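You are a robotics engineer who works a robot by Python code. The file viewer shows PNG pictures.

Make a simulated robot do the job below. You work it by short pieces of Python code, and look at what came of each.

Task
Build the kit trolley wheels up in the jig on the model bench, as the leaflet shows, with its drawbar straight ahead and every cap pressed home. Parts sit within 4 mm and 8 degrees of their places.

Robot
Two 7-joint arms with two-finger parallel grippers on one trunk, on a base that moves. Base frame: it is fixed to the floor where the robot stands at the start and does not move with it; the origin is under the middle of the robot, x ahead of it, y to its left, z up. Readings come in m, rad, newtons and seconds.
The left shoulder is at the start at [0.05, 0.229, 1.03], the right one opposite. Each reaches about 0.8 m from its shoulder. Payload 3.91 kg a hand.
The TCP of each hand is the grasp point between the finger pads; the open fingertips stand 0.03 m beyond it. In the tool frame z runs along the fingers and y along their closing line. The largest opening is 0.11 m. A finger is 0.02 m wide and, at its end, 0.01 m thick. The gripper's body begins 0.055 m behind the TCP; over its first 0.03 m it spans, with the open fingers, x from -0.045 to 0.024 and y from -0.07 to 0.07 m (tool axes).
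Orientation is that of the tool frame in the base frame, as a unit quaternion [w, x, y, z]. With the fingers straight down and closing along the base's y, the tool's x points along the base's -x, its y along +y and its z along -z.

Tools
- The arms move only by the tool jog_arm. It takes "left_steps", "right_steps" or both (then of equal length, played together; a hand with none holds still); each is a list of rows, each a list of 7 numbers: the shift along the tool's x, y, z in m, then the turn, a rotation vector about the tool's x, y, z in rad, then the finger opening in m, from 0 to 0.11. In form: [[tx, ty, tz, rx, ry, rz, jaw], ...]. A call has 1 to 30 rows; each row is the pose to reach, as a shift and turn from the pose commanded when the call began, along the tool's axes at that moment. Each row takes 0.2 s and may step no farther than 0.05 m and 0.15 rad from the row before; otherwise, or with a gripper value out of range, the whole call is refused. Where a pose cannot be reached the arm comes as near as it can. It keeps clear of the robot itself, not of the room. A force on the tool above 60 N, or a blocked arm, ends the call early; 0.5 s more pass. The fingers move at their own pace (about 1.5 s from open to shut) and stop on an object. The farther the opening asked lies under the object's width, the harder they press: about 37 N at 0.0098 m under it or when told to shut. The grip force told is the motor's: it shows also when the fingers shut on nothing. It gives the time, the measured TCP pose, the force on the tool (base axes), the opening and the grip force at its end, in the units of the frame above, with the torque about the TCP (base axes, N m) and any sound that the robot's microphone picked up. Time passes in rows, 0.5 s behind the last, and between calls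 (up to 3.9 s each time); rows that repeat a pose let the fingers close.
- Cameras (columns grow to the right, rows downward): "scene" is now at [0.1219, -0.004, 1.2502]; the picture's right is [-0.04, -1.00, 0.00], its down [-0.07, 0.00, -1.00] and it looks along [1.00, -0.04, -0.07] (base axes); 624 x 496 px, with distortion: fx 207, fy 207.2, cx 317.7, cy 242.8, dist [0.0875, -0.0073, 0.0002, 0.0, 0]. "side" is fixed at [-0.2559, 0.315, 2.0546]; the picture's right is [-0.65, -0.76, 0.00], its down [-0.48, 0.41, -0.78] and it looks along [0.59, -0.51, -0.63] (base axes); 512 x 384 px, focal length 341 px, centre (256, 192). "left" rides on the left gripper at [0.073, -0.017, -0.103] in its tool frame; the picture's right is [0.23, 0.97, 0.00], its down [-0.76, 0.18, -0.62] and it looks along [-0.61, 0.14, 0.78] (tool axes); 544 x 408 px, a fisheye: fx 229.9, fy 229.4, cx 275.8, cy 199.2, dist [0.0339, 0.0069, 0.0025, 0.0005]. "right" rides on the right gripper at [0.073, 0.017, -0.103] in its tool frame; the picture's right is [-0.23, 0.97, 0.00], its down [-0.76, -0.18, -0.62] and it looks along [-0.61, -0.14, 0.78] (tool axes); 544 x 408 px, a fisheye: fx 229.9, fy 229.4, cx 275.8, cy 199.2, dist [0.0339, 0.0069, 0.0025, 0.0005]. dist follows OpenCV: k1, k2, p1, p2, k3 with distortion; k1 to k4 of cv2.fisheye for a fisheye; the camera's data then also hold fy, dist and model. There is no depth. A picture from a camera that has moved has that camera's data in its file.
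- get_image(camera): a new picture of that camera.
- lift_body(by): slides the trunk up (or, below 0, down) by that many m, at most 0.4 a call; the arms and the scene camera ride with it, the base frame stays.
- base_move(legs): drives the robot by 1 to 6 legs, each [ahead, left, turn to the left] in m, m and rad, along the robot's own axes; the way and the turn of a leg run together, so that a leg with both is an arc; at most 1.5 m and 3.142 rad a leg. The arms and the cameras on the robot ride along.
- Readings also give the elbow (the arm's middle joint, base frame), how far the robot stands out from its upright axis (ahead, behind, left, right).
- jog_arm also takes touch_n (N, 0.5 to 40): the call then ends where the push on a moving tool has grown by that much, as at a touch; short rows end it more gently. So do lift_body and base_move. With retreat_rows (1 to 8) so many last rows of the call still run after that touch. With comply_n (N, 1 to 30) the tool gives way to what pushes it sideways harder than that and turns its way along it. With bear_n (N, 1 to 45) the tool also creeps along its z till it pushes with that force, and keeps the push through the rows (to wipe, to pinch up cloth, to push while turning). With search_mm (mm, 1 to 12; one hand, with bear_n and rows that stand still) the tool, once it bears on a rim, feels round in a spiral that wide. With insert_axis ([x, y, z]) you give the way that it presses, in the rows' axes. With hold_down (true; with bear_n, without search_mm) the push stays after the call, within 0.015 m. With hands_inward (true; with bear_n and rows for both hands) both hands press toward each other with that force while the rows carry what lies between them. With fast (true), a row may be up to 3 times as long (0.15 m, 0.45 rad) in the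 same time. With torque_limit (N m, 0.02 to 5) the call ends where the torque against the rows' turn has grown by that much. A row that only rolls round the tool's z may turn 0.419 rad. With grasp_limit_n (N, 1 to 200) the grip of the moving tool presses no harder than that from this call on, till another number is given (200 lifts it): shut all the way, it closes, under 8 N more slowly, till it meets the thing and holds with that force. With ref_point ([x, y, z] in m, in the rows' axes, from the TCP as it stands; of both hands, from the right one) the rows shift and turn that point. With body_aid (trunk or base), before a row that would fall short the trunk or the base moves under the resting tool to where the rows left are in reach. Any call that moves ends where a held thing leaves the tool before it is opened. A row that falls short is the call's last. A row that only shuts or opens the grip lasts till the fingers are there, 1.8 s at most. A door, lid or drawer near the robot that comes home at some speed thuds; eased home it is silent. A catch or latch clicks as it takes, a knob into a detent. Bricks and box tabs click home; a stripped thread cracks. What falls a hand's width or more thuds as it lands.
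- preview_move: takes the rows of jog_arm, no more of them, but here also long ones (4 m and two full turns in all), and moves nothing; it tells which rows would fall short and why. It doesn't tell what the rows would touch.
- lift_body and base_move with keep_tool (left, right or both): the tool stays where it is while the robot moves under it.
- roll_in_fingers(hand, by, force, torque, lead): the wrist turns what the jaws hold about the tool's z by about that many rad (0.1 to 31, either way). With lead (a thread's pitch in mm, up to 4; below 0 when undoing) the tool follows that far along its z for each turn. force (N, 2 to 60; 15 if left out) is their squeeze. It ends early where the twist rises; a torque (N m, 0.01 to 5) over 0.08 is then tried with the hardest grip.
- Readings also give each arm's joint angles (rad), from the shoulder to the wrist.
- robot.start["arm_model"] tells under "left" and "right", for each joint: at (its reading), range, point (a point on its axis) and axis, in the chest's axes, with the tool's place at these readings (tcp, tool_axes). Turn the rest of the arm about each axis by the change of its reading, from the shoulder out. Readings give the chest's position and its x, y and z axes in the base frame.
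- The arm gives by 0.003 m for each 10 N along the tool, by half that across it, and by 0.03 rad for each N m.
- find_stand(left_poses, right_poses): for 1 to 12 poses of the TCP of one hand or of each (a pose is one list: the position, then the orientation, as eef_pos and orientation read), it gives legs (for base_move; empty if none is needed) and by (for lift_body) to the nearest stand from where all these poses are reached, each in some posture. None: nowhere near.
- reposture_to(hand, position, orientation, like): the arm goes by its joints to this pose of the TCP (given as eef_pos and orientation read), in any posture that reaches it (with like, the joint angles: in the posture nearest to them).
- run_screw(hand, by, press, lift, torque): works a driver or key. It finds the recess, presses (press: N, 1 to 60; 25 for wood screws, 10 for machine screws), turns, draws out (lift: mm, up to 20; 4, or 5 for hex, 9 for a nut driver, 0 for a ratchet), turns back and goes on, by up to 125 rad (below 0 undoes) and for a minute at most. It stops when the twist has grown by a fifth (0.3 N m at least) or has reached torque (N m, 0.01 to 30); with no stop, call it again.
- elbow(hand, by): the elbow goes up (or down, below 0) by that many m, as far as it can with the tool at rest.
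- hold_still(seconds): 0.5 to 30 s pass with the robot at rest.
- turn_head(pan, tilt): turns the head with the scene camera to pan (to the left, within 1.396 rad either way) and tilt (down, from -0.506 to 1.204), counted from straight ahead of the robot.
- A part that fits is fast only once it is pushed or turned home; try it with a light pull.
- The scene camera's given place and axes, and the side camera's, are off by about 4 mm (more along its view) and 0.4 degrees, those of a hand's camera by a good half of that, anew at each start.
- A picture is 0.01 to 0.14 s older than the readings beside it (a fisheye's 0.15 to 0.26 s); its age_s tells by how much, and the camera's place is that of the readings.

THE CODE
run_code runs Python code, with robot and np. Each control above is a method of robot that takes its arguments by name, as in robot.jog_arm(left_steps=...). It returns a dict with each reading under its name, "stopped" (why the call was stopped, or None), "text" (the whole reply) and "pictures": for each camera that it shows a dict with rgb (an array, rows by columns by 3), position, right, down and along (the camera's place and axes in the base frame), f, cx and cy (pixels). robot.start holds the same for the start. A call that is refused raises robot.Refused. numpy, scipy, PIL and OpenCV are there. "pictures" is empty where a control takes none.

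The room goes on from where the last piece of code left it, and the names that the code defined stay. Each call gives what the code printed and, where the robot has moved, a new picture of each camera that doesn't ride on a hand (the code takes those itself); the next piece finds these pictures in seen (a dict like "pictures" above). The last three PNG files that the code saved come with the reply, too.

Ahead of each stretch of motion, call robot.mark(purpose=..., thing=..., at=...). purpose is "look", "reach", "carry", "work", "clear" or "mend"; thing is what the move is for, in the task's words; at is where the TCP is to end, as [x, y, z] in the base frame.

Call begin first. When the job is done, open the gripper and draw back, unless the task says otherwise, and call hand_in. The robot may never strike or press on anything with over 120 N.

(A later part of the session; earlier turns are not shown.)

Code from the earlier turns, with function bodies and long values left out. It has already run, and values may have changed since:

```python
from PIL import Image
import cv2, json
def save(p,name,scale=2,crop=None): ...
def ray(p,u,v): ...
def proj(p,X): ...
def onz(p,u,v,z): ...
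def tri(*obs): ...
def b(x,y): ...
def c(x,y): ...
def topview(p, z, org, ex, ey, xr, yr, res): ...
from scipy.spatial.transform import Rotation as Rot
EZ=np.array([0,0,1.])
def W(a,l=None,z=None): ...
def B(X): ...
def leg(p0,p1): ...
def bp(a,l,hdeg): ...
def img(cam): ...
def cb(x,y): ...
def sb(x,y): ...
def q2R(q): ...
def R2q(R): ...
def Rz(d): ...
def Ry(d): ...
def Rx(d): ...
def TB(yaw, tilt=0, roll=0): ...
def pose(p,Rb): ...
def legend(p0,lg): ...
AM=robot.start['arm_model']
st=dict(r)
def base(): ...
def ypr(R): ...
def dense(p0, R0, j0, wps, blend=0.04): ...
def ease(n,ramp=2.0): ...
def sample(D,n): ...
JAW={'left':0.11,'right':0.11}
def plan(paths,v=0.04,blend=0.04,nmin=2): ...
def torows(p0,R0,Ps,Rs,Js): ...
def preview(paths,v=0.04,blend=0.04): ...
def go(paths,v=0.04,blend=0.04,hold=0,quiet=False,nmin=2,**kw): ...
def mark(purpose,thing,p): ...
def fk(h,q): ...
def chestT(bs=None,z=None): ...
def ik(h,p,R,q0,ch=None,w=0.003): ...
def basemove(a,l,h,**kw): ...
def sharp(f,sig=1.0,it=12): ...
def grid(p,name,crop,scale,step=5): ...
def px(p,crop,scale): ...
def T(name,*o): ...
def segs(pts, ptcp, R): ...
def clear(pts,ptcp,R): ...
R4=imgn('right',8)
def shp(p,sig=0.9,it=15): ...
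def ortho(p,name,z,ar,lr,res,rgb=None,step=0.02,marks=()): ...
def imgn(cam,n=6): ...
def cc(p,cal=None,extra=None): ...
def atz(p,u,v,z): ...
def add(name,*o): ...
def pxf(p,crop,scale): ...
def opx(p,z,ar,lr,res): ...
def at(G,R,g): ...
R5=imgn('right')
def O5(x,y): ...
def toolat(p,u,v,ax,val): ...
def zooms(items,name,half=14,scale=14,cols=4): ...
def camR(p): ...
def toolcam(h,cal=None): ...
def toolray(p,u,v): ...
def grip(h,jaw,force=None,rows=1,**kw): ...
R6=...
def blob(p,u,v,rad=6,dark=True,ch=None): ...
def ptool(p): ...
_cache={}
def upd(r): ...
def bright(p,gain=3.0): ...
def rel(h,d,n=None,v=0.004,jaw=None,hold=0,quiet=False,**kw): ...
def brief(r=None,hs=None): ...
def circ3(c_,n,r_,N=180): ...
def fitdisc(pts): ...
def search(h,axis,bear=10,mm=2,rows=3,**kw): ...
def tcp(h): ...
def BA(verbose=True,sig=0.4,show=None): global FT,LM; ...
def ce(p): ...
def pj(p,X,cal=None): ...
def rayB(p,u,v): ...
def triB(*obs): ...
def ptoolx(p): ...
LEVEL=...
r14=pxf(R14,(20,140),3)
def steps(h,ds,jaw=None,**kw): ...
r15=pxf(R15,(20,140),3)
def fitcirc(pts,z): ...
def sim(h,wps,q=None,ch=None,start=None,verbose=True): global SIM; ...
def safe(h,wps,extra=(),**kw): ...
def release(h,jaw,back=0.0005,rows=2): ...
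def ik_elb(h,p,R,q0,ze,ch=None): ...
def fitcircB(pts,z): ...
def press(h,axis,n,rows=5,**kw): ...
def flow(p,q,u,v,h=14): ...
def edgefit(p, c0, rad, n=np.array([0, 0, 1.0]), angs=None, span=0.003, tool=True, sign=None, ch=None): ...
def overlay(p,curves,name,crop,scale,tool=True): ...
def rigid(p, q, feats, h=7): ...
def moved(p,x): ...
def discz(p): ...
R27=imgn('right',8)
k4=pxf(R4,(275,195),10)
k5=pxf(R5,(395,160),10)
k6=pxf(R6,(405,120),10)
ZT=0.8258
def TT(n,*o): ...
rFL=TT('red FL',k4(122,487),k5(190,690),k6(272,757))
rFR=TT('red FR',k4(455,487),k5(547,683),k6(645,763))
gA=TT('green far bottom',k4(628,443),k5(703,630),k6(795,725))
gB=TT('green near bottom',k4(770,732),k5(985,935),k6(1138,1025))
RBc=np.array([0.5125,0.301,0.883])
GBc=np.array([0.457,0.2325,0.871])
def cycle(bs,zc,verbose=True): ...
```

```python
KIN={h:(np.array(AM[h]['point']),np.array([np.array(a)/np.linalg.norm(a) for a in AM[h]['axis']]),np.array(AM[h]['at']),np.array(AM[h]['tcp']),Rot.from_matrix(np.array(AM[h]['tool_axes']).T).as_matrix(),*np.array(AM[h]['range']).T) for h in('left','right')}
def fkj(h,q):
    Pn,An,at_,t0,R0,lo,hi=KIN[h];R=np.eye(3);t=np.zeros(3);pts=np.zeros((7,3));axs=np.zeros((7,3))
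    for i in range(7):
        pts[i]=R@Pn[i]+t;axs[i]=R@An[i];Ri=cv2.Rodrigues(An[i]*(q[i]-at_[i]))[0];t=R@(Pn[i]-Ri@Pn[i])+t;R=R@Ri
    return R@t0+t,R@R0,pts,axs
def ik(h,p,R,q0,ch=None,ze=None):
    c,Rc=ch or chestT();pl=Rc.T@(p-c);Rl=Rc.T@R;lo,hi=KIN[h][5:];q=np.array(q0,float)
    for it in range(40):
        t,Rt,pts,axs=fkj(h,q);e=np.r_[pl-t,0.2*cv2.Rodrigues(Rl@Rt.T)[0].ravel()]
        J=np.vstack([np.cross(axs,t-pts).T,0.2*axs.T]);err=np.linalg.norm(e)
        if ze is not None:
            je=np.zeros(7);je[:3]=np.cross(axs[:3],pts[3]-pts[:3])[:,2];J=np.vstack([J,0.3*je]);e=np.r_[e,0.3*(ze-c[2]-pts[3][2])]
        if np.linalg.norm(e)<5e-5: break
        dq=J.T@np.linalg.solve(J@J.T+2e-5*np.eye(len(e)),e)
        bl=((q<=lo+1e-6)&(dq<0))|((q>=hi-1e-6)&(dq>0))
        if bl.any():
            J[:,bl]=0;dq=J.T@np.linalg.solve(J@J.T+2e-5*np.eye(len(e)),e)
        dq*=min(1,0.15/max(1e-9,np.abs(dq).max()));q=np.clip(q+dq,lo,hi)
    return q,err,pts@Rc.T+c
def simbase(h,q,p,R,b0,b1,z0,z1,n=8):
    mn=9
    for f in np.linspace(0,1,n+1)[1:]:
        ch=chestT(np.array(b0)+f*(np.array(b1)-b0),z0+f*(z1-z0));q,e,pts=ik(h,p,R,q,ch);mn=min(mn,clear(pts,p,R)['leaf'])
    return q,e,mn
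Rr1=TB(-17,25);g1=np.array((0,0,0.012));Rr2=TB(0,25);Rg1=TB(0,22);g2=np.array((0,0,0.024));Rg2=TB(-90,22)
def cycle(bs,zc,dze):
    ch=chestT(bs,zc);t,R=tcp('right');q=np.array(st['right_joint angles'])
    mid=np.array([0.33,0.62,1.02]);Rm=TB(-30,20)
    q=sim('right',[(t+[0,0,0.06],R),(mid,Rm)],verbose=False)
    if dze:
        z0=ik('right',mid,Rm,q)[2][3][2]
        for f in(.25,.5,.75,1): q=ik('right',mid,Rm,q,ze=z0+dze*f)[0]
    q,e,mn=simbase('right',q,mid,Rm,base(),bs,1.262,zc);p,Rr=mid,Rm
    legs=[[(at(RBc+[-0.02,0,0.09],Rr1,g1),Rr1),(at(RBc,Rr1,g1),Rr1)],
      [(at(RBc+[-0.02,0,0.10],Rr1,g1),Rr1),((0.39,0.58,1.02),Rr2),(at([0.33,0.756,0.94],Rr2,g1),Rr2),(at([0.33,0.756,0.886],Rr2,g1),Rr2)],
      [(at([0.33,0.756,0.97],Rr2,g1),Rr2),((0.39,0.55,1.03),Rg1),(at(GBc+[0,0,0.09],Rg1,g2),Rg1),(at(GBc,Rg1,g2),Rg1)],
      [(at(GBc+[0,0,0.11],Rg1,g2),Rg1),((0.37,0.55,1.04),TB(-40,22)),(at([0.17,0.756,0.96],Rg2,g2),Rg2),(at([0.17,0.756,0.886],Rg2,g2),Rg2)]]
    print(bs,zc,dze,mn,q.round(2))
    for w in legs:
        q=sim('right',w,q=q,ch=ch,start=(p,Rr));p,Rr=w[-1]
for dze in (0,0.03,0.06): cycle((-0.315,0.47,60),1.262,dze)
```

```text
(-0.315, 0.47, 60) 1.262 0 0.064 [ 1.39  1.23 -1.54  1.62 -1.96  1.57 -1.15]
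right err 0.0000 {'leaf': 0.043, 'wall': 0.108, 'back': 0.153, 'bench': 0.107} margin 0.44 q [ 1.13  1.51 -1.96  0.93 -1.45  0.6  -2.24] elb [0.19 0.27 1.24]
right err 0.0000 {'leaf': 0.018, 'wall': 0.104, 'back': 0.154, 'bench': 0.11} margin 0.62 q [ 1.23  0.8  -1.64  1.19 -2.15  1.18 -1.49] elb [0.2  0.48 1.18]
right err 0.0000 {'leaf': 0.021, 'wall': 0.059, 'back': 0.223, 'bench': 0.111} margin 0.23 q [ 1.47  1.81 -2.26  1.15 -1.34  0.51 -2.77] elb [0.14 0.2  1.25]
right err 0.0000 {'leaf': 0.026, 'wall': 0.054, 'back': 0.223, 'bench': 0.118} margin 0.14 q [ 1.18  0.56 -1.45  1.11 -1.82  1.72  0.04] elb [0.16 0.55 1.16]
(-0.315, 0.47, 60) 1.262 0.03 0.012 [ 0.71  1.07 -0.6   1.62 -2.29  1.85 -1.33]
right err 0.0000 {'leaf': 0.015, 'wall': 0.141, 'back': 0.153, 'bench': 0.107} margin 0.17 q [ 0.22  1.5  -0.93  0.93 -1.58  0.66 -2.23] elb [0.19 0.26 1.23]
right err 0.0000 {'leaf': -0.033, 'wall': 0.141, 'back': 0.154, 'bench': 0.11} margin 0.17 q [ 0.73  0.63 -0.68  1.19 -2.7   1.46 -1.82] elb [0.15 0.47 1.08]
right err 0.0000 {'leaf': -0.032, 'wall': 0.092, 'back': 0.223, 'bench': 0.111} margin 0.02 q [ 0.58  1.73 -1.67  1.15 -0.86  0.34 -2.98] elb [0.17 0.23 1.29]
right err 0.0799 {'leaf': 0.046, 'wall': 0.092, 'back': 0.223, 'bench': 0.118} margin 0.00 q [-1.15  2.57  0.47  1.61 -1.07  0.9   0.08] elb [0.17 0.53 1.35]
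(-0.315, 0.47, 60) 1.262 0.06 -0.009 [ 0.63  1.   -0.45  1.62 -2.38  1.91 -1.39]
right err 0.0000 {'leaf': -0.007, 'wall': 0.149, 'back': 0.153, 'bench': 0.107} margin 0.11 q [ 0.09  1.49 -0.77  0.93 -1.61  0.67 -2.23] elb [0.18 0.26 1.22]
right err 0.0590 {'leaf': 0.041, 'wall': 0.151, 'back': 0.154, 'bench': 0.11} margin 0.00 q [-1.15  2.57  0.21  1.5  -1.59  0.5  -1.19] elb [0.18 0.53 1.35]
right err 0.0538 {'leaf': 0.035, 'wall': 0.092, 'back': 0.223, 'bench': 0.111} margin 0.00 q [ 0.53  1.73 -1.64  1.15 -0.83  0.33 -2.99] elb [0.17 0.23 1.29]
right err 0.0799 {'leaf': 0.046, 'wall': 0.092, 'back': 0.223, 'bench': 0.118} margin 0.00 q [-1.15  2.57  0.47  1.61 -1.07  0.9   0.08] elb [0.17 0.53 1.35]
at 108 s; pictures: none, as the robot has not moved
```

```python
t,R=tcp('right')
mark('clear','yellow cap',t+[0,0,0.06])
rows=[[0,0,-z,0,0,0,j] for z,j in((0.005,0),(0.010,0),(0.0135,0),(0.015,0.024),(0.016,0.024),(0.0165,0.024),(0.022,0.024),(0.04,0.024))]
r=upd(robot.jog_arm(right_steps=rows));JAW['right']=0.024;brief(r)
R28=imgn('right')
t,R=tcp('right');mid=np.array([0.33,0.62,1.02]);Rm=TB(-30,20)
mark('reach','red bearing block',at(RBc,Rr1,g1))
safe('right',[(t+[0,0,0.035],R,0.03),(mid,Rm,0.072)],blend=0.06)
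basemove(-0.318,0.47,60,keep_tool='right');print(base(),st['right_joint angles'])
save(R28['sh'][::-1,::-1],'b.png',6,(200,200,340,330))
```

```text
t 110.1 ['heard: snap']
  right [0.1686 0.7522 0.8958] z [-0.004 -0.014 -1.   ] y [ 0.984  0.176 -0.007] w 0.0238 g 0.0 F [-0.4 -0.   0.1] elb [0.21 0.49 1.22]
right err 0.0000 {'leaf': 0.042, 'wall': 0.269, 'back': 0.313, 'bench': 0.123} margin 0.55 q [ 1.34  1.65 -1.57  1.82 -1.95  1.46 -1.23] elb [0.18 0.37 1.27]
t 113.1 
  right [0.3297 0.6202 1.0213] z [ 0.29  -0.173 -0.941] y [ 0.502  0.865 -0.004] w 0.072 g 0.0 F [-0.4  0.6  0.1] elb [0.18 0.38 1.27]
t 115.8 
  right [0.3291 0.6194 1.022 ] z [ 0.296 -0.169 -0.94 ] y [0.501 0.866 0.002] w 0.072 g 0.1 F [-1.2  0.2  0.7] elb [0.21 0.36 1.24]
stands out [0.51, 0.295, 0.471, 0.573]
(np.float64(-0.315273916295959), np.float64(0.4710169399325341), np.float64(59.813643781331855)) [1.319, 1.223, -1.464, 1.609, -1.983, 1.576, -1.166]
at 116 s; pictures: scene, side, b.png
```

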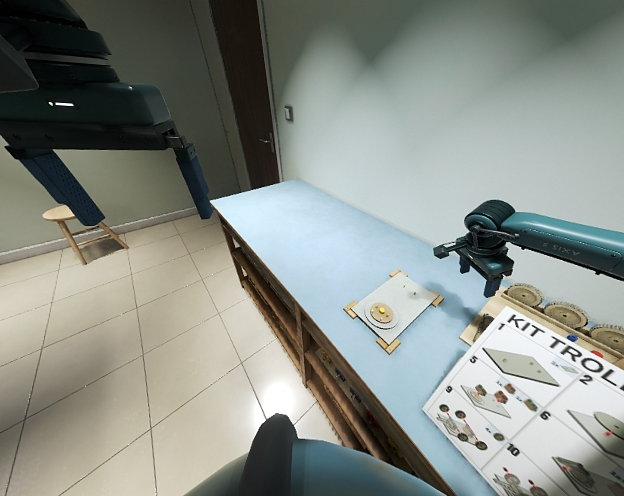

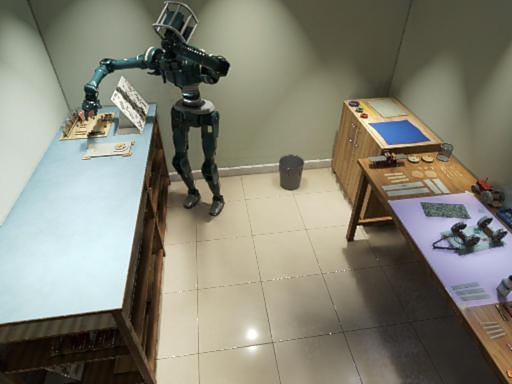

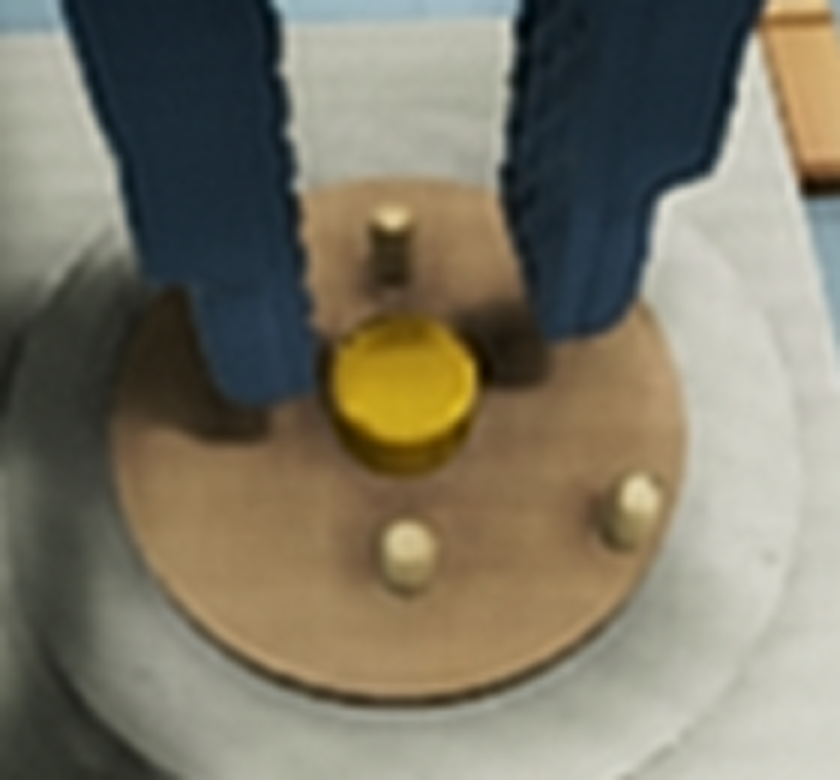

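```python
def capgeo(p,zd,c0):
    pts=edgefit(p,np.array([*c0,zd]),0.0356,angs=list(range(95,266,10)),sign=-1,ch=(1,0,-1),span=0.005)
    d1=fitcirc(pts,zd-0.003)[1];d2=fitcirc(pts,zd+0.003)[1];z=zd-0.003+0.006*(0.07238-d1)/(d2-d1);return z,fitcirc(pts,z)[0]
z,c_=capgeo(R28,0.0553,(0.004,0));print(z,c_)
z2,c2=capgeo(R27,0.033,(0,0));print(z2,c2)
ims=[overlay(R28,[circ3(np.array([*c_,z-0.0103]),EZ,0.0082,24),circ3(np.array([*c_,z]),EZ,0.0082,24)],None,(245,240,290,290),14),
overlay(R27,[circ3(np.array([*c2,z2-0.0103]),EZ,0.0082,24),circ3(np.array([*c2,z2]),EZ,0.0082,24)],None,(247,220,292,270),14)]
Image.fromarray(np.hstack(ims)).save('a.png')
pre=at(RBc+[-0.012,0.004,0.045],Rr1,g1)
safe('right',[(at(RBc+[-0.03,0.02,0.10],Rr1,g1),Rr1,0.074),(pre,Rr1,0.074)],[(at(RBc,Rr1,g1),Rr1)],blend=0.07)
R29=imgn('right');save(R29['sh'][::-1,::-1],'b.png',3,(20,140,524,408))
```

```text
0.05518078488606607 [0.0037 0.0022]
0.03331241622368551 [-0.0005 -0.0001]
right err 0.0000 {'leaf': 0.042, 'wall': 0.111, 'back': 0.153, 'bench': 0.107} margin 0.44 q [ 1.03  1.48 -1.87  0.9  -1.43  0.58 -2.26] elb [0.19 0.28 1.24]
t 118.5 
  right [0.4954 0.3052 0.9378] z [ 0.402 -0.126 -0.907] y [ 0.294  0.956 -0.003] w 0.0732 g 0.1 F [ 0.4  0.5 -1.1] elb [0.18 0.25 1.26]
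at 119 s; pictures: scene, side, a.png, b.png
```

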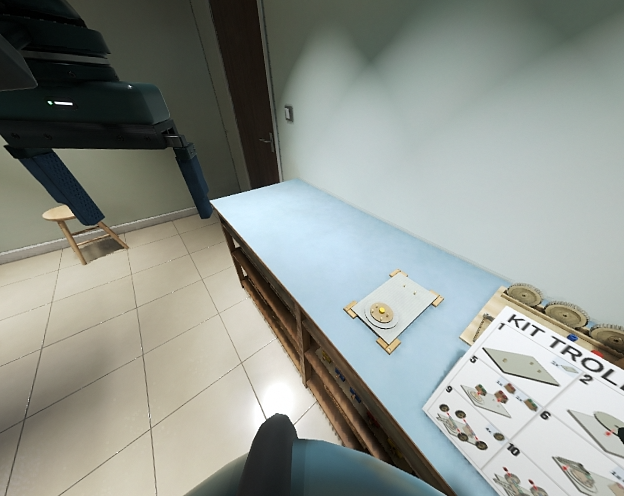

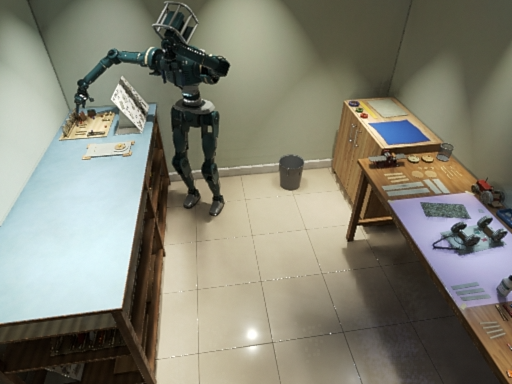

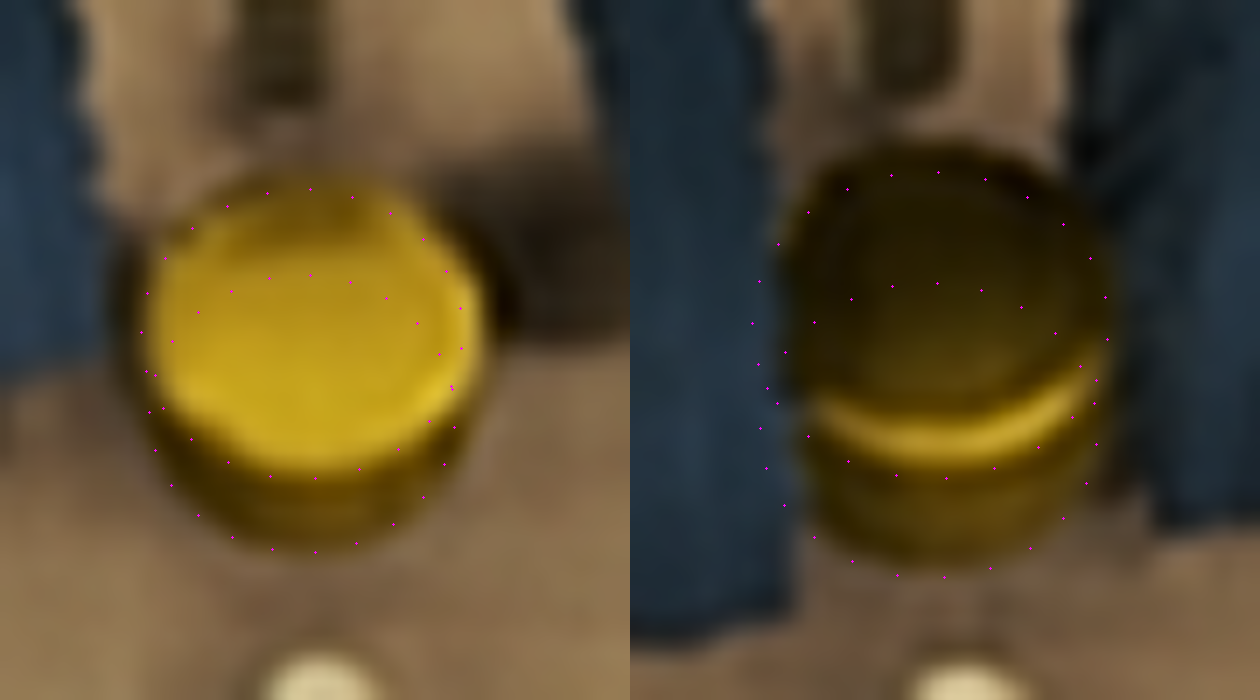

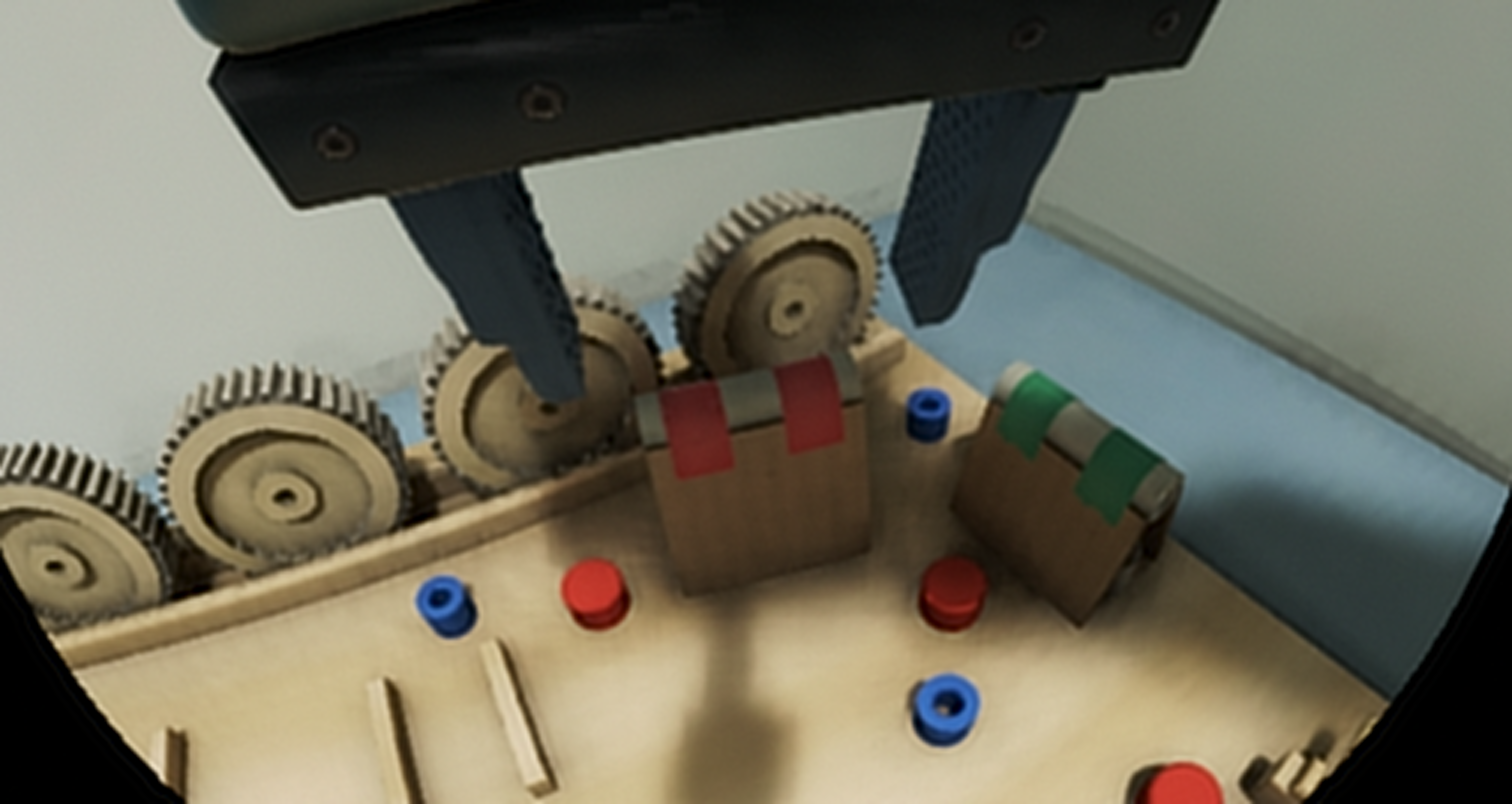

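```python
r29=pxf(R29,(20,140),3)
add('w1',r29(54,566));add('w2',r29(285,496));add('w4',r29(794,308));add('b2',r29(441,599));add('red2',r29(593,584));add('red3',r29(955,582));add('b3',r29(948,703));add('b4',r29(930,406),k4(655,235));LEVEL[5].append('b4')
add('rFL',k4(122,487),k5(190,690),k6(272,757),r29(684,597));add('rFR',k4(455,487),k5(547,683),k6(645,763),r29(871,550))
add('gA',k4(628,443),k5(703,630),k6(795,725),r29(950,511));add('gB',k4(770,732),k5(985,935),k6(1138,1025),r29(1081,627));LEVEL.append(['rFL','rFR','gA','gB'])
BA(show=['w1','w2','w3','w4','b2','b3','b4','red2','red3','rFL','rFR','gA','gB'])
def blockcurves(c_,yaw,h,Lb=0.054,wb=0.0355,rs=0.006):
    # c_: straw centre; yaw: direction of straw
    e=Rz(yaw)@[1,0,0];n=np.cross(EZ,e);out=[]
    for s_ in(-1,1):
        out.append(circ3(c_+s_*e*Lb/2,e,rs,20))
        out.append(np.linspace(c_-EZ*h+s_*n*wb/2-e*Lb/2,c_-EZ*h+s_*n*wb/2+e*Lb/2,20))
        for k in(-1,1): out.append(np.linspace(c_-EZ*h+s_*n*wb/2+k*e*Lb/2,c_-EZ*0.006+s_*n*0.006+k*e*Lb/2,16))
    return out
e=LM['rFL']-LM['rFR'];yawR=np.degrees(np.arctan2(e[1],e[0]));cR=(LM['rFL']+LM['rFR'])/2+Rz(yawR)@[0,-0.0178,0];cR[2]=0.883
e=LM['gA']-LM['gB'];yawG=np.degrees(np.arctan2(e[1],e[0]));cG=(LM['gA']+LM['gB'])/2+Rz(yawG)@[0,-0.0178,0];cG[2]=0.871
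print(cR,yawR,cG,yawG)
cv_=blockcurves(cR,yawR,0.0565)+blockcurves(cG,yawG,0.0445)
overlay(R29,cv_,'a.png',(220,245,425,360),7,tool=False);overlay(R5,cv_,'b.png',(395,160,525,260),9,tool=False)
```

```text
right [ 0.6  2.6 -2.3 -3.6 -0.1 -3.4] +- [0.3 0.6 0.8 1.9 1.6 1.4]
w1       [0.5605 0.5194 0.8656] [0.9 0.6 1.1] [0.1, 0.3, 0.3, 0.0, 0.2]
w2       [0.5605 0.4324 0.8655] [0.8 0.5 1.1] [0.3, 0.6, 0.2, 0.4, 0.2, 0.1, 0.5, 0.4]
w3       [0.5603 0.3455 0.8655] [0.8 0.7 1.1] [0.2, 0.2, 0.3, 0.3]
w4       [0.5602 0.2575 0.8656] [1.  1.  1.1] [0.4, 0.1, 0.2, 0.1]
red2     [0.5137 0.354  0.837 ] [0.6 0.6 1. ] [0.4, 0.3, 0.7, 0.4, 0.4, 0.3]
red3     [0.4603 0.2713 0.8371] [0.6 0.8 1.1] [0.2, 0.2, 0.5, 0.1]
b3       [0.4344 0.2957 0.8379] [0.5 0.7 1. ] [0.1, 0.4, 0.4, 0.3, 0.1]
b2       [0.5284 0.3972 0.8374] [0.6 0.5 1.1] [0.3, 0.6, 0.4, 0.6, 0.5]
b4       [0.5169 0.2317 0.8377] [0.9 1.  1.1] [0.1, 0.2]
rFL      [0.5023 0.3325 0.8284] [0.7 0.7 1.1] [0.2, 0.1, 0.3, 0.3]
rFR      [0.4869 0.2798 0.8282] [0.7 0.8 1.1] [0.7, 0.4, 0.4, 0.7]
gA       [0.4841 0.2505 0.8289] [0.7 0.9 1.1] [0.4, 1.3, 0.8, 0.9]
gB       [0.43   0.2503 0.8282] [0.6 0.9 1.1] [0.2, 0.3, 0.6, 0.3]
[0.5117 0.3011 0.883 ] 73.75469069362975 [0.4571 0.2326 0.871 ] 0.11514910659256104
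at 119 s; pictures: a.png, b.png
```

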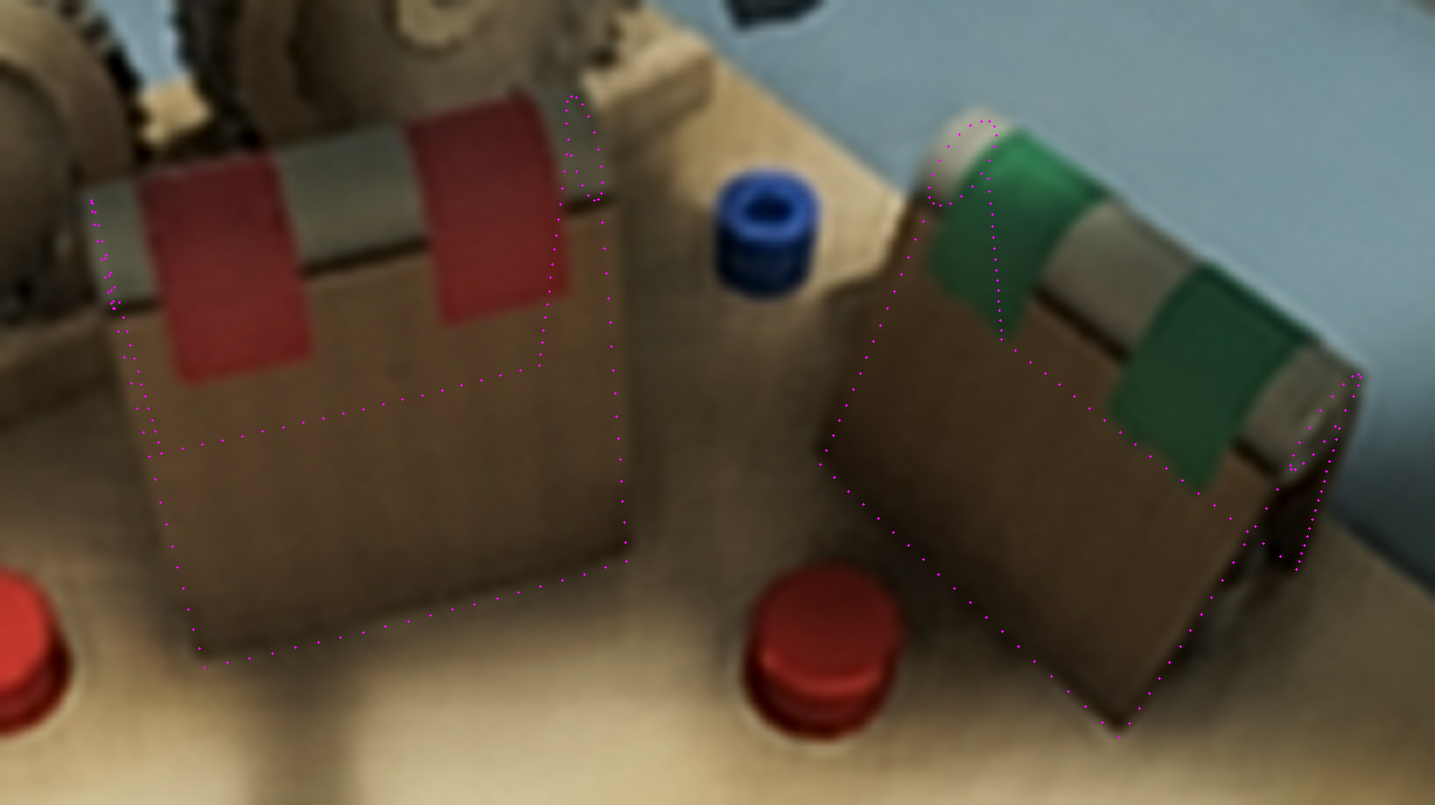

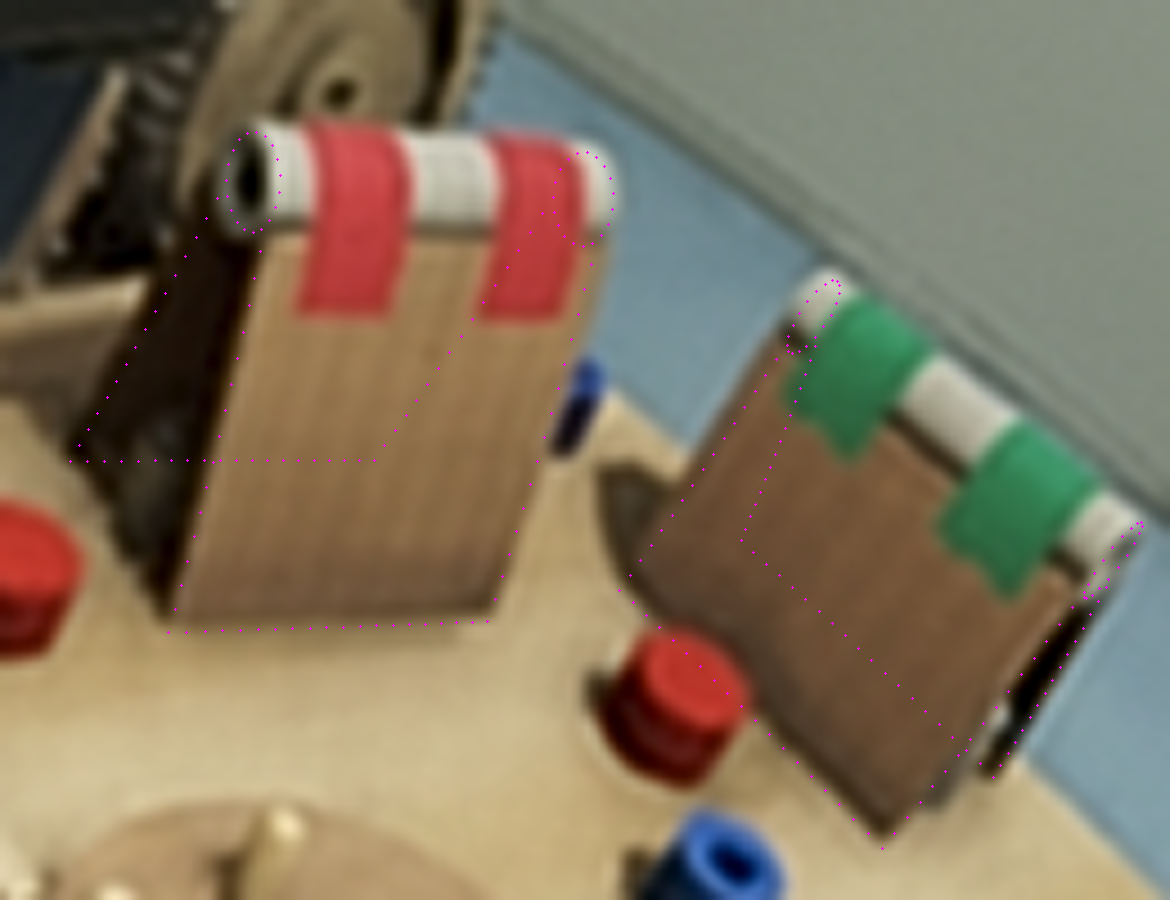

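```python
cR[2]=0.8835;Rr1=TB(yawR-90,25)
def gox(h,p,wps,**kw):
    # targets in the fitted frame of picture p (taken at the present pose)
    _cache[h]=ptoolx(p);return go({h:wps},**kw)
r=gox('right',R29,[(at(cR+[-0.008,0.002,0.02],Rr1,g1),Rr1,0.072),(at(cR,Rr1,g1),Rr1,0.072)],v=0.015,blend=0.02)
grip('right',0,25)
R30=imgn('right');save(R30['sh'][::-1,::-1],'b.png',5,(170,150,400,340))
```

```text
t 120.0 
  right [0.5084 0.303  0.8941] z [ 0.408 -0.114 -0.906] y [0.277 0.961 0.004] w 0.0724 g 0.0 F [ 0.4 -0.3 -0.5] elb [0.19 0.28 1.24]
t 121.2 
  right [0.5084 0.3032 0.894 ] z [ 0.408 -0.116 -0.906] y [0.278 0.961 0.002] w 0.0555 g 22.1 F [-0.3 -0.1  0.2] elb [0.19 0.28 1.24]
at 121 s; pictures: scene, side, b.png
```

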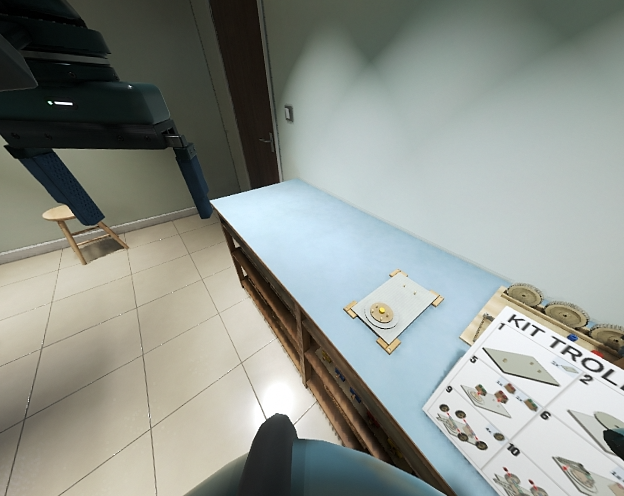

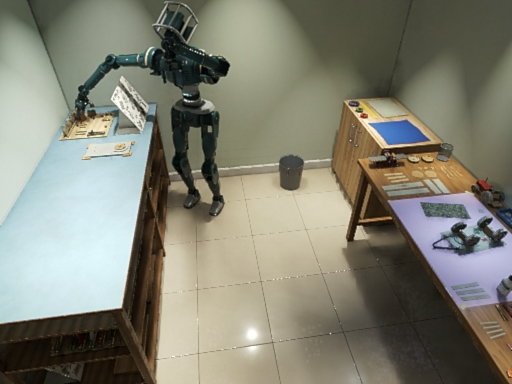

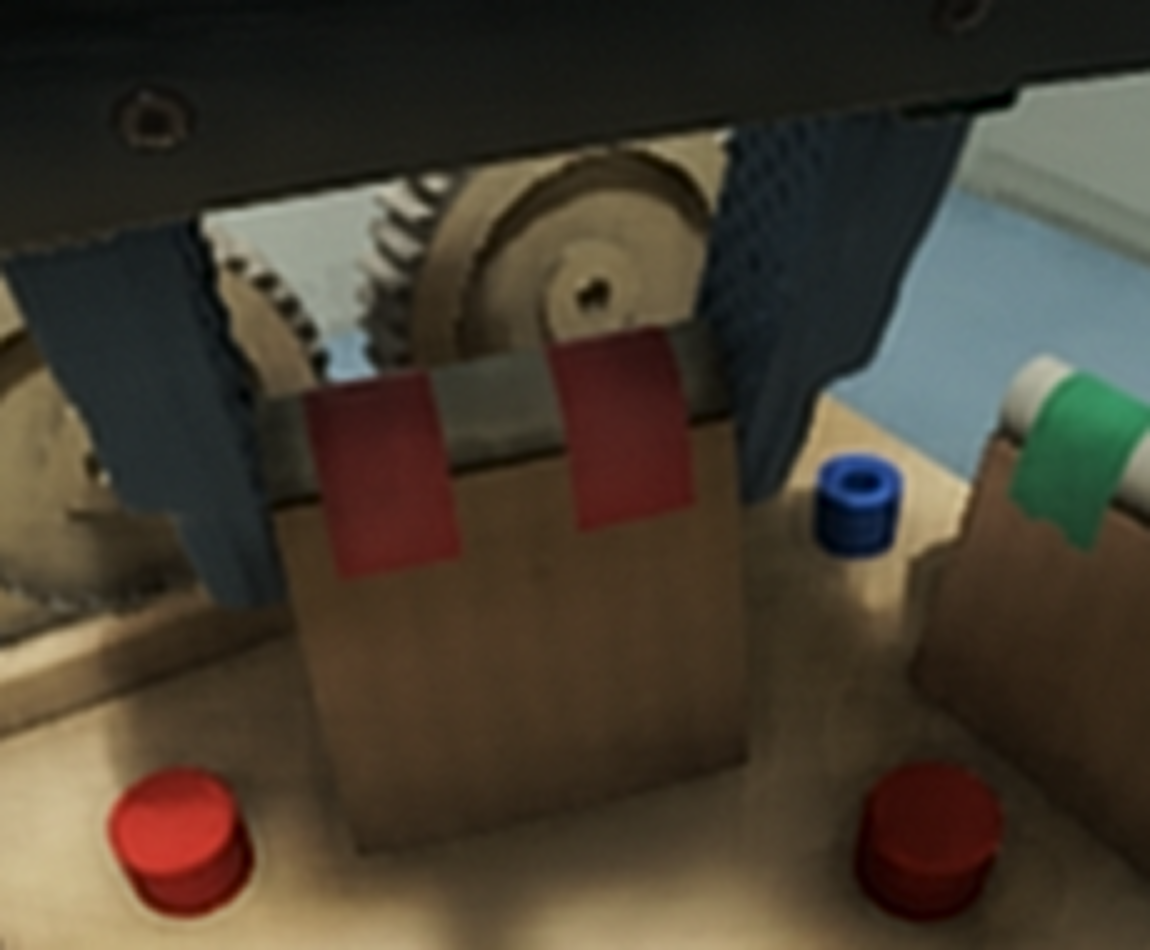

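```python
f30=pxf(R30,(170,150),5)
add('w4',f30(594,294));add('red2',f30(175,820));add('red3',f30(934,817));add('b4',f30(860,481));add('gA',f30(910,677))
BA(show=['red2','rFL'])
t,R=ptoolx(R30);zb=LM['rFL'][2]
cL=atz(*f30(358,856),zb);cR_=atz(*f30(747,761),zb);e=cL-cR_;print(cL,cR_,np.linalg.norm(e),np.degrees(np.arctan2(e[1],e[0])),np.degrees(np.arctan2(R[1,1],R[0,1])))
e/=np.linalg.norm(e);cb_=(cL+cR_)/2+np.cross(e,EZ)*0.018
gb=R.T@(cb_-t);eb=R.T@e;ub=R.T@EZ;print(gb,eb,ub)
def frame(e,u):
    u=u/np.linalg.norm(u);e=e-u*(e@u);e/=np.linalg.norm(e);return np.stack([np.cross(e,u),e,u],1)
Rrp=frame(np.array([0,1.,0]),EZ)@frame(eb,ub).T
PR=(LM['rpLt']+LM['rpRt'])/2;print(PR)
t,R=tcp('right');hov=at(PR+[0.012,0,0.02],Rrp,gb)
wps=[(t+[-0.002,0,0.03],R,0),(t+[-0.03,0.02,0.10],R,0),((0.39,0.58,1.03),Rrp,0),(hov+[0.01,-0.02,0.05],Rrp,0),(hov,Rrp,0)]
mark('carry','red bearing block onto the rear pegs',at(PR-[0,0,0.011],Rrp,gb))
sim('right',wps+[(at(PR-[0,0,0.011],Rrp,gb),Rrp)])
```

```text
right [ 0.6  2.7 -2.5 -3.4 -0.  -3.4] +- [0.3 0.6 0.7 1.8 1.6 1.3]
red2     [0.5139 0.354  0.8372] [0.6 0.5 1. ] [0.4, 0.3, 0.7, 0.4, 0.4, 0.2, 0.2]
rFL      [0.5024 0.3324 0.8287] [0.7 0.6 1.1] [0.2, 0.1, 0.3, 0.3]
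[0.5026 0.3332 0.8287] [0.4875 0.2798 0.8287] 0.05548378163618226 74.14690433492449 73.79649716989918
[ 0.0227 -0.0001  0.0602] [0.0076 1.     0.0018] [-0.4205  0.0048 -0.9073]
[0.3301 0.7562 0.841 ]
right err 0.0000 {'leaf': 0.01, 'wall': 0.111, 'back': 0.154, 'bench': 0.108} margin 0.65 q [ 1.14  0.78 -1.52  1.16 -2.22  1.2  -1.53] elb [0.19 0.48 1.17]
at 121 s; pictures: none, as the robot has not moved
```

```python
def raise_sim(h,q,p,R,dz,ch=None):
    z0=ik(h,p,R,q,ch)[2][3][2]
    for f in(.2,.4,.6,.8,1): q=ik(h,p,R,q,ch,ze=z0+dz*f)[0]
    return q
cG[2]=0.8715
for dz in (0.03,0.05):
    print(dz);q=sim('right',wps[:4]);q=raise_sim('right',q,*wps[3][:2],dz);print(q.round(2))
    end=(at(PR-[0,0,0.011],Rrp,gb),Rrp)
    q=sim('right',[wps[4],end],q=q,start=wps[3][:2])
    Ry_=TB(-80,0);w2=[(end[0]+[0,0,0.07],Rrp),((0.17,0.756,0.95),Ry_),((0.17,0.756,0.875),Ry_)]
    q=sim('right',w2,q=q,start=end)
    w3=[((0.17,0.756,0.95),Ry_),((0.37,0.58,1.03),TB(-30,20)),(at(cG+[0,0,0.09],Rg1,g2),Rg1),(at(cG,Rg1,g2),Rg1)]
    q=sim('right',w3,q=q,start=w2[-1])
    w4=[(at(cG+[0,0,0.11],Rg1,g2),Rg1),((0.37,0.55,1.04),TB(-40,22)),(at([0.17,0.756,0.96],Rg2,g2),Rg2),(at([0.17,0.756,0.886],Rg2,g2),Rg2)]
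    q=sim('right',w4,q=q,start=w3[-1])
```

```text
0.03
right err 0.0000 {'leaf': 0.04, 'wall': 0.111, 'back': 0.154, 'bench': 0.114} margin 0.67 q [ 1.26  0.92 -1.48  1.3  -2.15  1.33 -1.61] elb [0.21 0.45 1.21]
[ 1.44  0.92 -1.77  1.3  -2.03  1.23 -1.55]
right err 0.0000 {'leaf': 0.029, 'wall': 0.293, 'back': 0.328, 'bench': 0.108} margin 0.77 q [ 1.3   0.77 -1.8   1.16 -2.07  1.1  -1.46] elb [0.19 0.49 1.2 ]
right err 0.0000 {'leaf': 0.009, 'wall': 0.293, 'back': 0.349, 'bench': 0.095} margin 0.60 q [ 1.16  0.8  -1.6   1.42 -1.82  1.21 -0.03] elb [0.19 0.48 1.18]
right err 0.0000 {'leaf': 0.013, 'wall': 0.059, 'back': 0.223, 'bench': 0.103} margin 0.22 q [ 1.54  1.79 -2.34  1.13 -1.32  0.5  -2.78] elb [0.14 0.2  1.26]
right err 0.0000 {'leaf': 0.037, 'wall': 0.054, 'back': 0.223, 'bench': 0.119} margin 0.19 q [ 1.2   0.55 -1.52  1.08 -1.77  1.68  0.03] elb [0.16 0.55 1.17]
0.05
right err 0.0000 {'leaf': 0.04, 'wall': 0.111, 'back': 0.154, 'bench': 0.114} margin 0.67 q [ 1.26  0.92 -1.48  1.3  -2.15  1.33 -1.61] elb [0.21 0.45 1.21]
[ 1.56  0.9  -1.96  1.3  -1.94  1.16 -1.51]
right err 0.0000 {'leaf': 0.041, 'wall': 0.293, 'back': 0.328, 'bench': 0.108} margin 0.58 q [ 1.39  0.75 -1.98  1.16 -1.98  1.03 -1.42] elb [0.19 0.5  1.22]
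right err 0.0000 {'leaf': 0.025, 'wall': 0.293, 'back': 0.349, 'bench': 0.095} margin 0.58 q [ 1.29  0.78 -1.81  1.42 -1.71  1.11 -0.01] elb [0.2  0.49 1.2 ]
right err 0.0000 {'leaf': 0.029, 'wall': 0.053, 'back': 0.223, 'bench': 0.103} margin 0.12 q [ 1.82  1.87 -2.44  1.13 -1.52  0.61 -2.75] elb [0.13 0.19 1.23]
right err 0.0000 {'leaf': 0.043, 'wall': 0.049, 'back': 0.223, 'bench': 0.119} margin 0.18 q [ 1.31  0.54 -1.73  1.08 -1.62  1.59  0.04] elb [0.16 0.56 1.19]
at 121 s; pictures: none, as the robot has not moved
```

```python
safe('right',wps[:4],blend=0.06)
r=upd(robot.elbow(hand='right',by=0.05));print(st['right_joint angles'])
safe('right',[wps[4]],[end],v=0.025)
R31=imgn('right');save(R31['sh'][::-1,::-1],'a.png',3,(20,140,524,408));save(R31['sh'][::-1,::-1],'b.png',9,(220,280,350,380))
```

```text
right err 0.0000 {'leaf': 0.04, 'wall': 0.111, 'back': 0.154, 'bench': 0.114} margin 0.67 q [ 1.26  0.92 -1.48  1.3  -2.15  1.33 -1.61] elb [0.21 0.45 1.21]
t 124.9 
  right [0.3475 0.737  0.9745] z [ 0.424  0.007 -0.906] y [0.001 1.    0.008] w 0.0558 g 22.0 F [-0.2  0.6 -1. ] elb [0.21 0.45 1.21]
[1.56, 0.897, -1.963, 1.306, -1.943, 1.157, -1.513]
right err 0.0000 {'leaf': 0.042, 'wall': 0.293, 'back': 0.328, 'bench': 0.108} margin 0.58 q [ 1.39  0.75 -1.99  1.15 -1.98  1.03 -1.42] elb [0.19 0.5  1.22]
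t 127.4 
  right [0.3372 0.7562 0.9273] z [ 0.421 -0.002 -0.907] y [0.014 1.    0.005] w 0.0558 g 22.1 F [-0.4 -0.1 -0.2] elb [0.2  0.49 1.24]
at 127 s; pictures: scene, side, a.png, b.png
```

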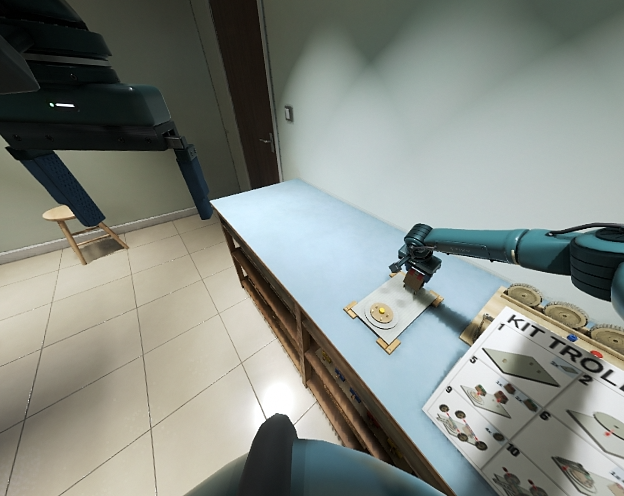

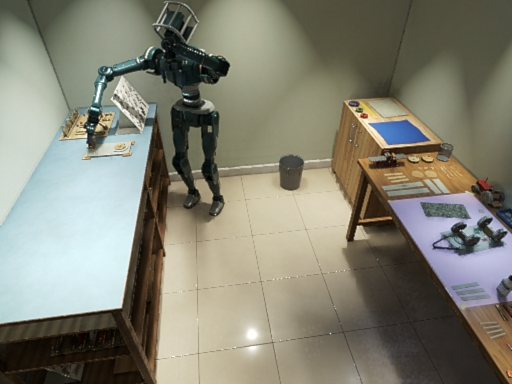

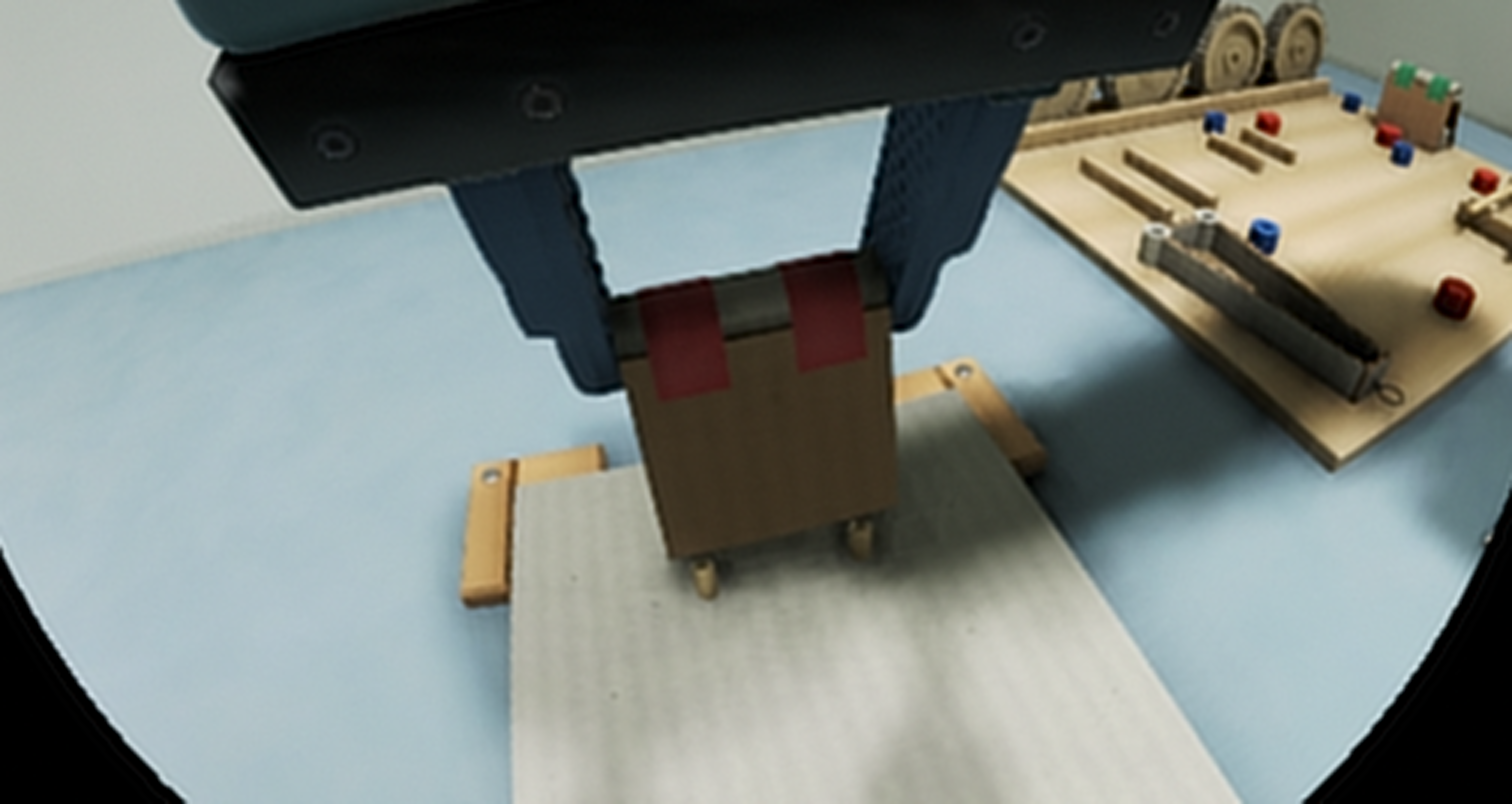

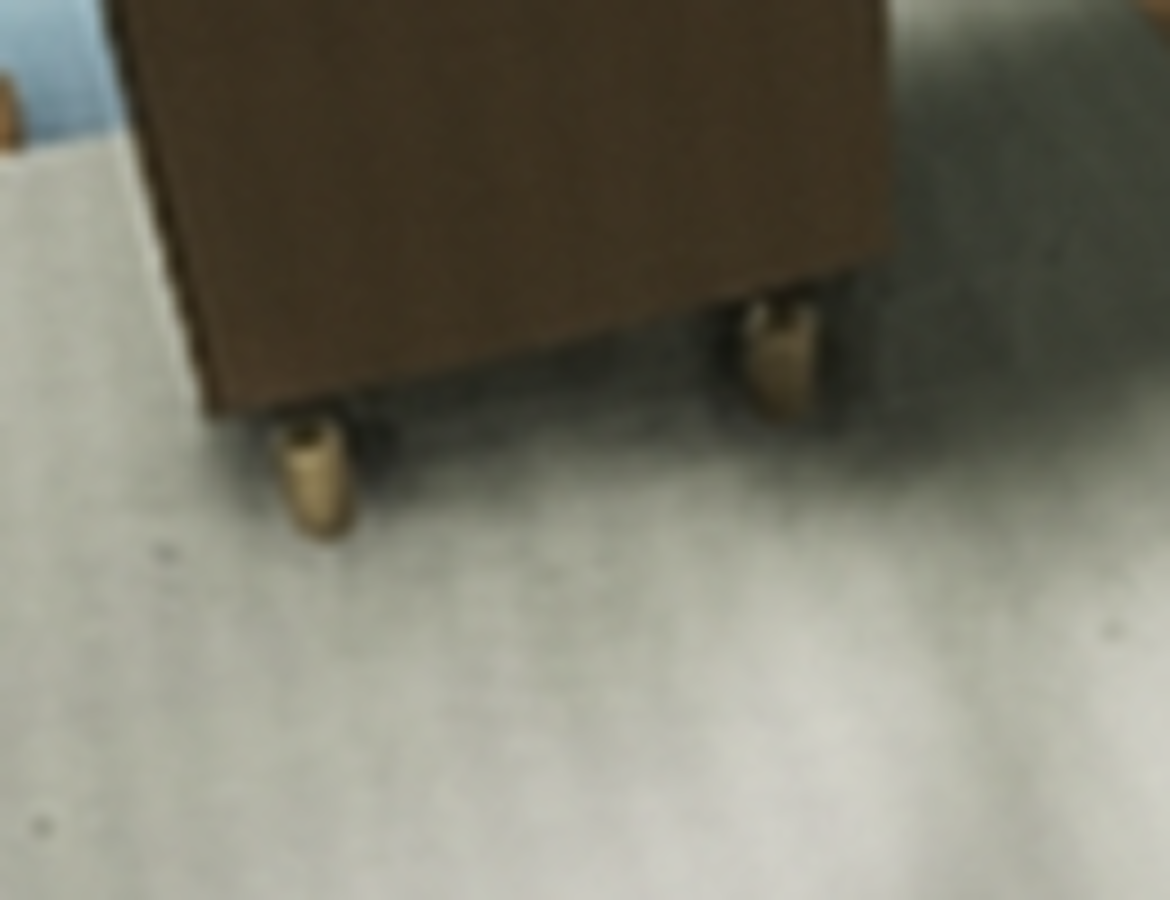

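```python
r31=pxf(R31,(20,140),3);f31=pxf(R31,(220,280),9)
add('sBL',r31(490,476));add('sBR',r31(963,371));add('sl1',r31(1158,231));add('sl2',r31(1207,215));add('b1',r31(1266,226));add('red1',r31(1457,287));add('red2',r31(1269,116));add('b2',r31(1215,115));add('w3',r31(1235,56));add('w4',r31(1301,47))
BA(show=['sBL','sBR','sl1','red1','rpLt'])
print(f31(208,418)[1:],f30(358,856)[1:],f31(890,250)[1:],f30(747,761)[1:])
t,R=ptoolx(R31);zt=LM['rpLt'][2]
pL=atz(*f31(307,432),zt);pR=atz(*f31(781,311),zt);print(pL,pR,np.linalg.norm(pL-pR))
print('bases',atz(*f31(324,515),LM['rpL'][2]),atz(*f31(783,395),LM['rpL'][2]))
cb_=t+R@gb;bl=atz(*f31(208,418),cb_[2]);br=atz(*f31(890,250),cb_[2]);print('corners',bl,br,np.linalg.norm(bl-br))
def yawof(e): return np.degrees(np.arctan2(e[1],e[0]))
print(yawof(pL-pR),yawof(bl-br),yawof(R@eb),R@ub)
e=(bl-br)/np.linalg.norm(bl-br);print('centre',(bl+br)/2+np.cross(e,EZ)*0.018,cb_,(pL+pR)/2)
```

```text
right [ 0.6  2.7 -2.4 -3.7 -0.  -3.2] +- [0.3 0.6 0.7 1.7 1.5 1.3]
sBR      [0.3915 0.6731 0.8261] [0.7 0.5 1. ] [0.5, 0.4, 0.4, 0.2, 0.2, 0.4]
sl1      [0.4211 0.5567 0.8421] [0.5 0.4 1. ] [0.2, 0.2, 0.3, 0.1, 0.1, 0.4]
red1     [0.3213 0.4426 0.8371] [0.5 0.4 0.9] [0.4, 0.2, 0.3, 0.2, 0.2, 0.5, 0.6]
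sBL      [0.3912 0.8408 0.8261] [1.  0.5 1. ] [0.1, 0.2, 1.2, 0.1, 0.2]
rpLt     [0.3302 0.7775 0.8409] [0.8 0.5 1.1] [0.4, 0.3]
(300.33333333333337, 81.0) (301.8, 86.19999999999999) (224.55555555555554, 99.66666666666669) (224.0, 105.19999999999999)
[0.3313 0.777  0.8409] [0.3314 0.7349 0.8409] 0.04215038581192954
bases [0.3296 0.7774 0.8299] [0.3298 0.7351 0.8299]
corners [0.3195 0.7836 0.8626] [0.3191 0.7307 0.8626] 0.052848051088631706
90.12858350594048 89.52995625309559 89.51974253868936 [0.0003 0.0002 1.    ]
centre [0.3373 0.757  0.8626] [0.3418 0.756  0.8626] [0.3313 0.7559 0.8409]
at 127 s; pictures: none, as the robot has not moved
```

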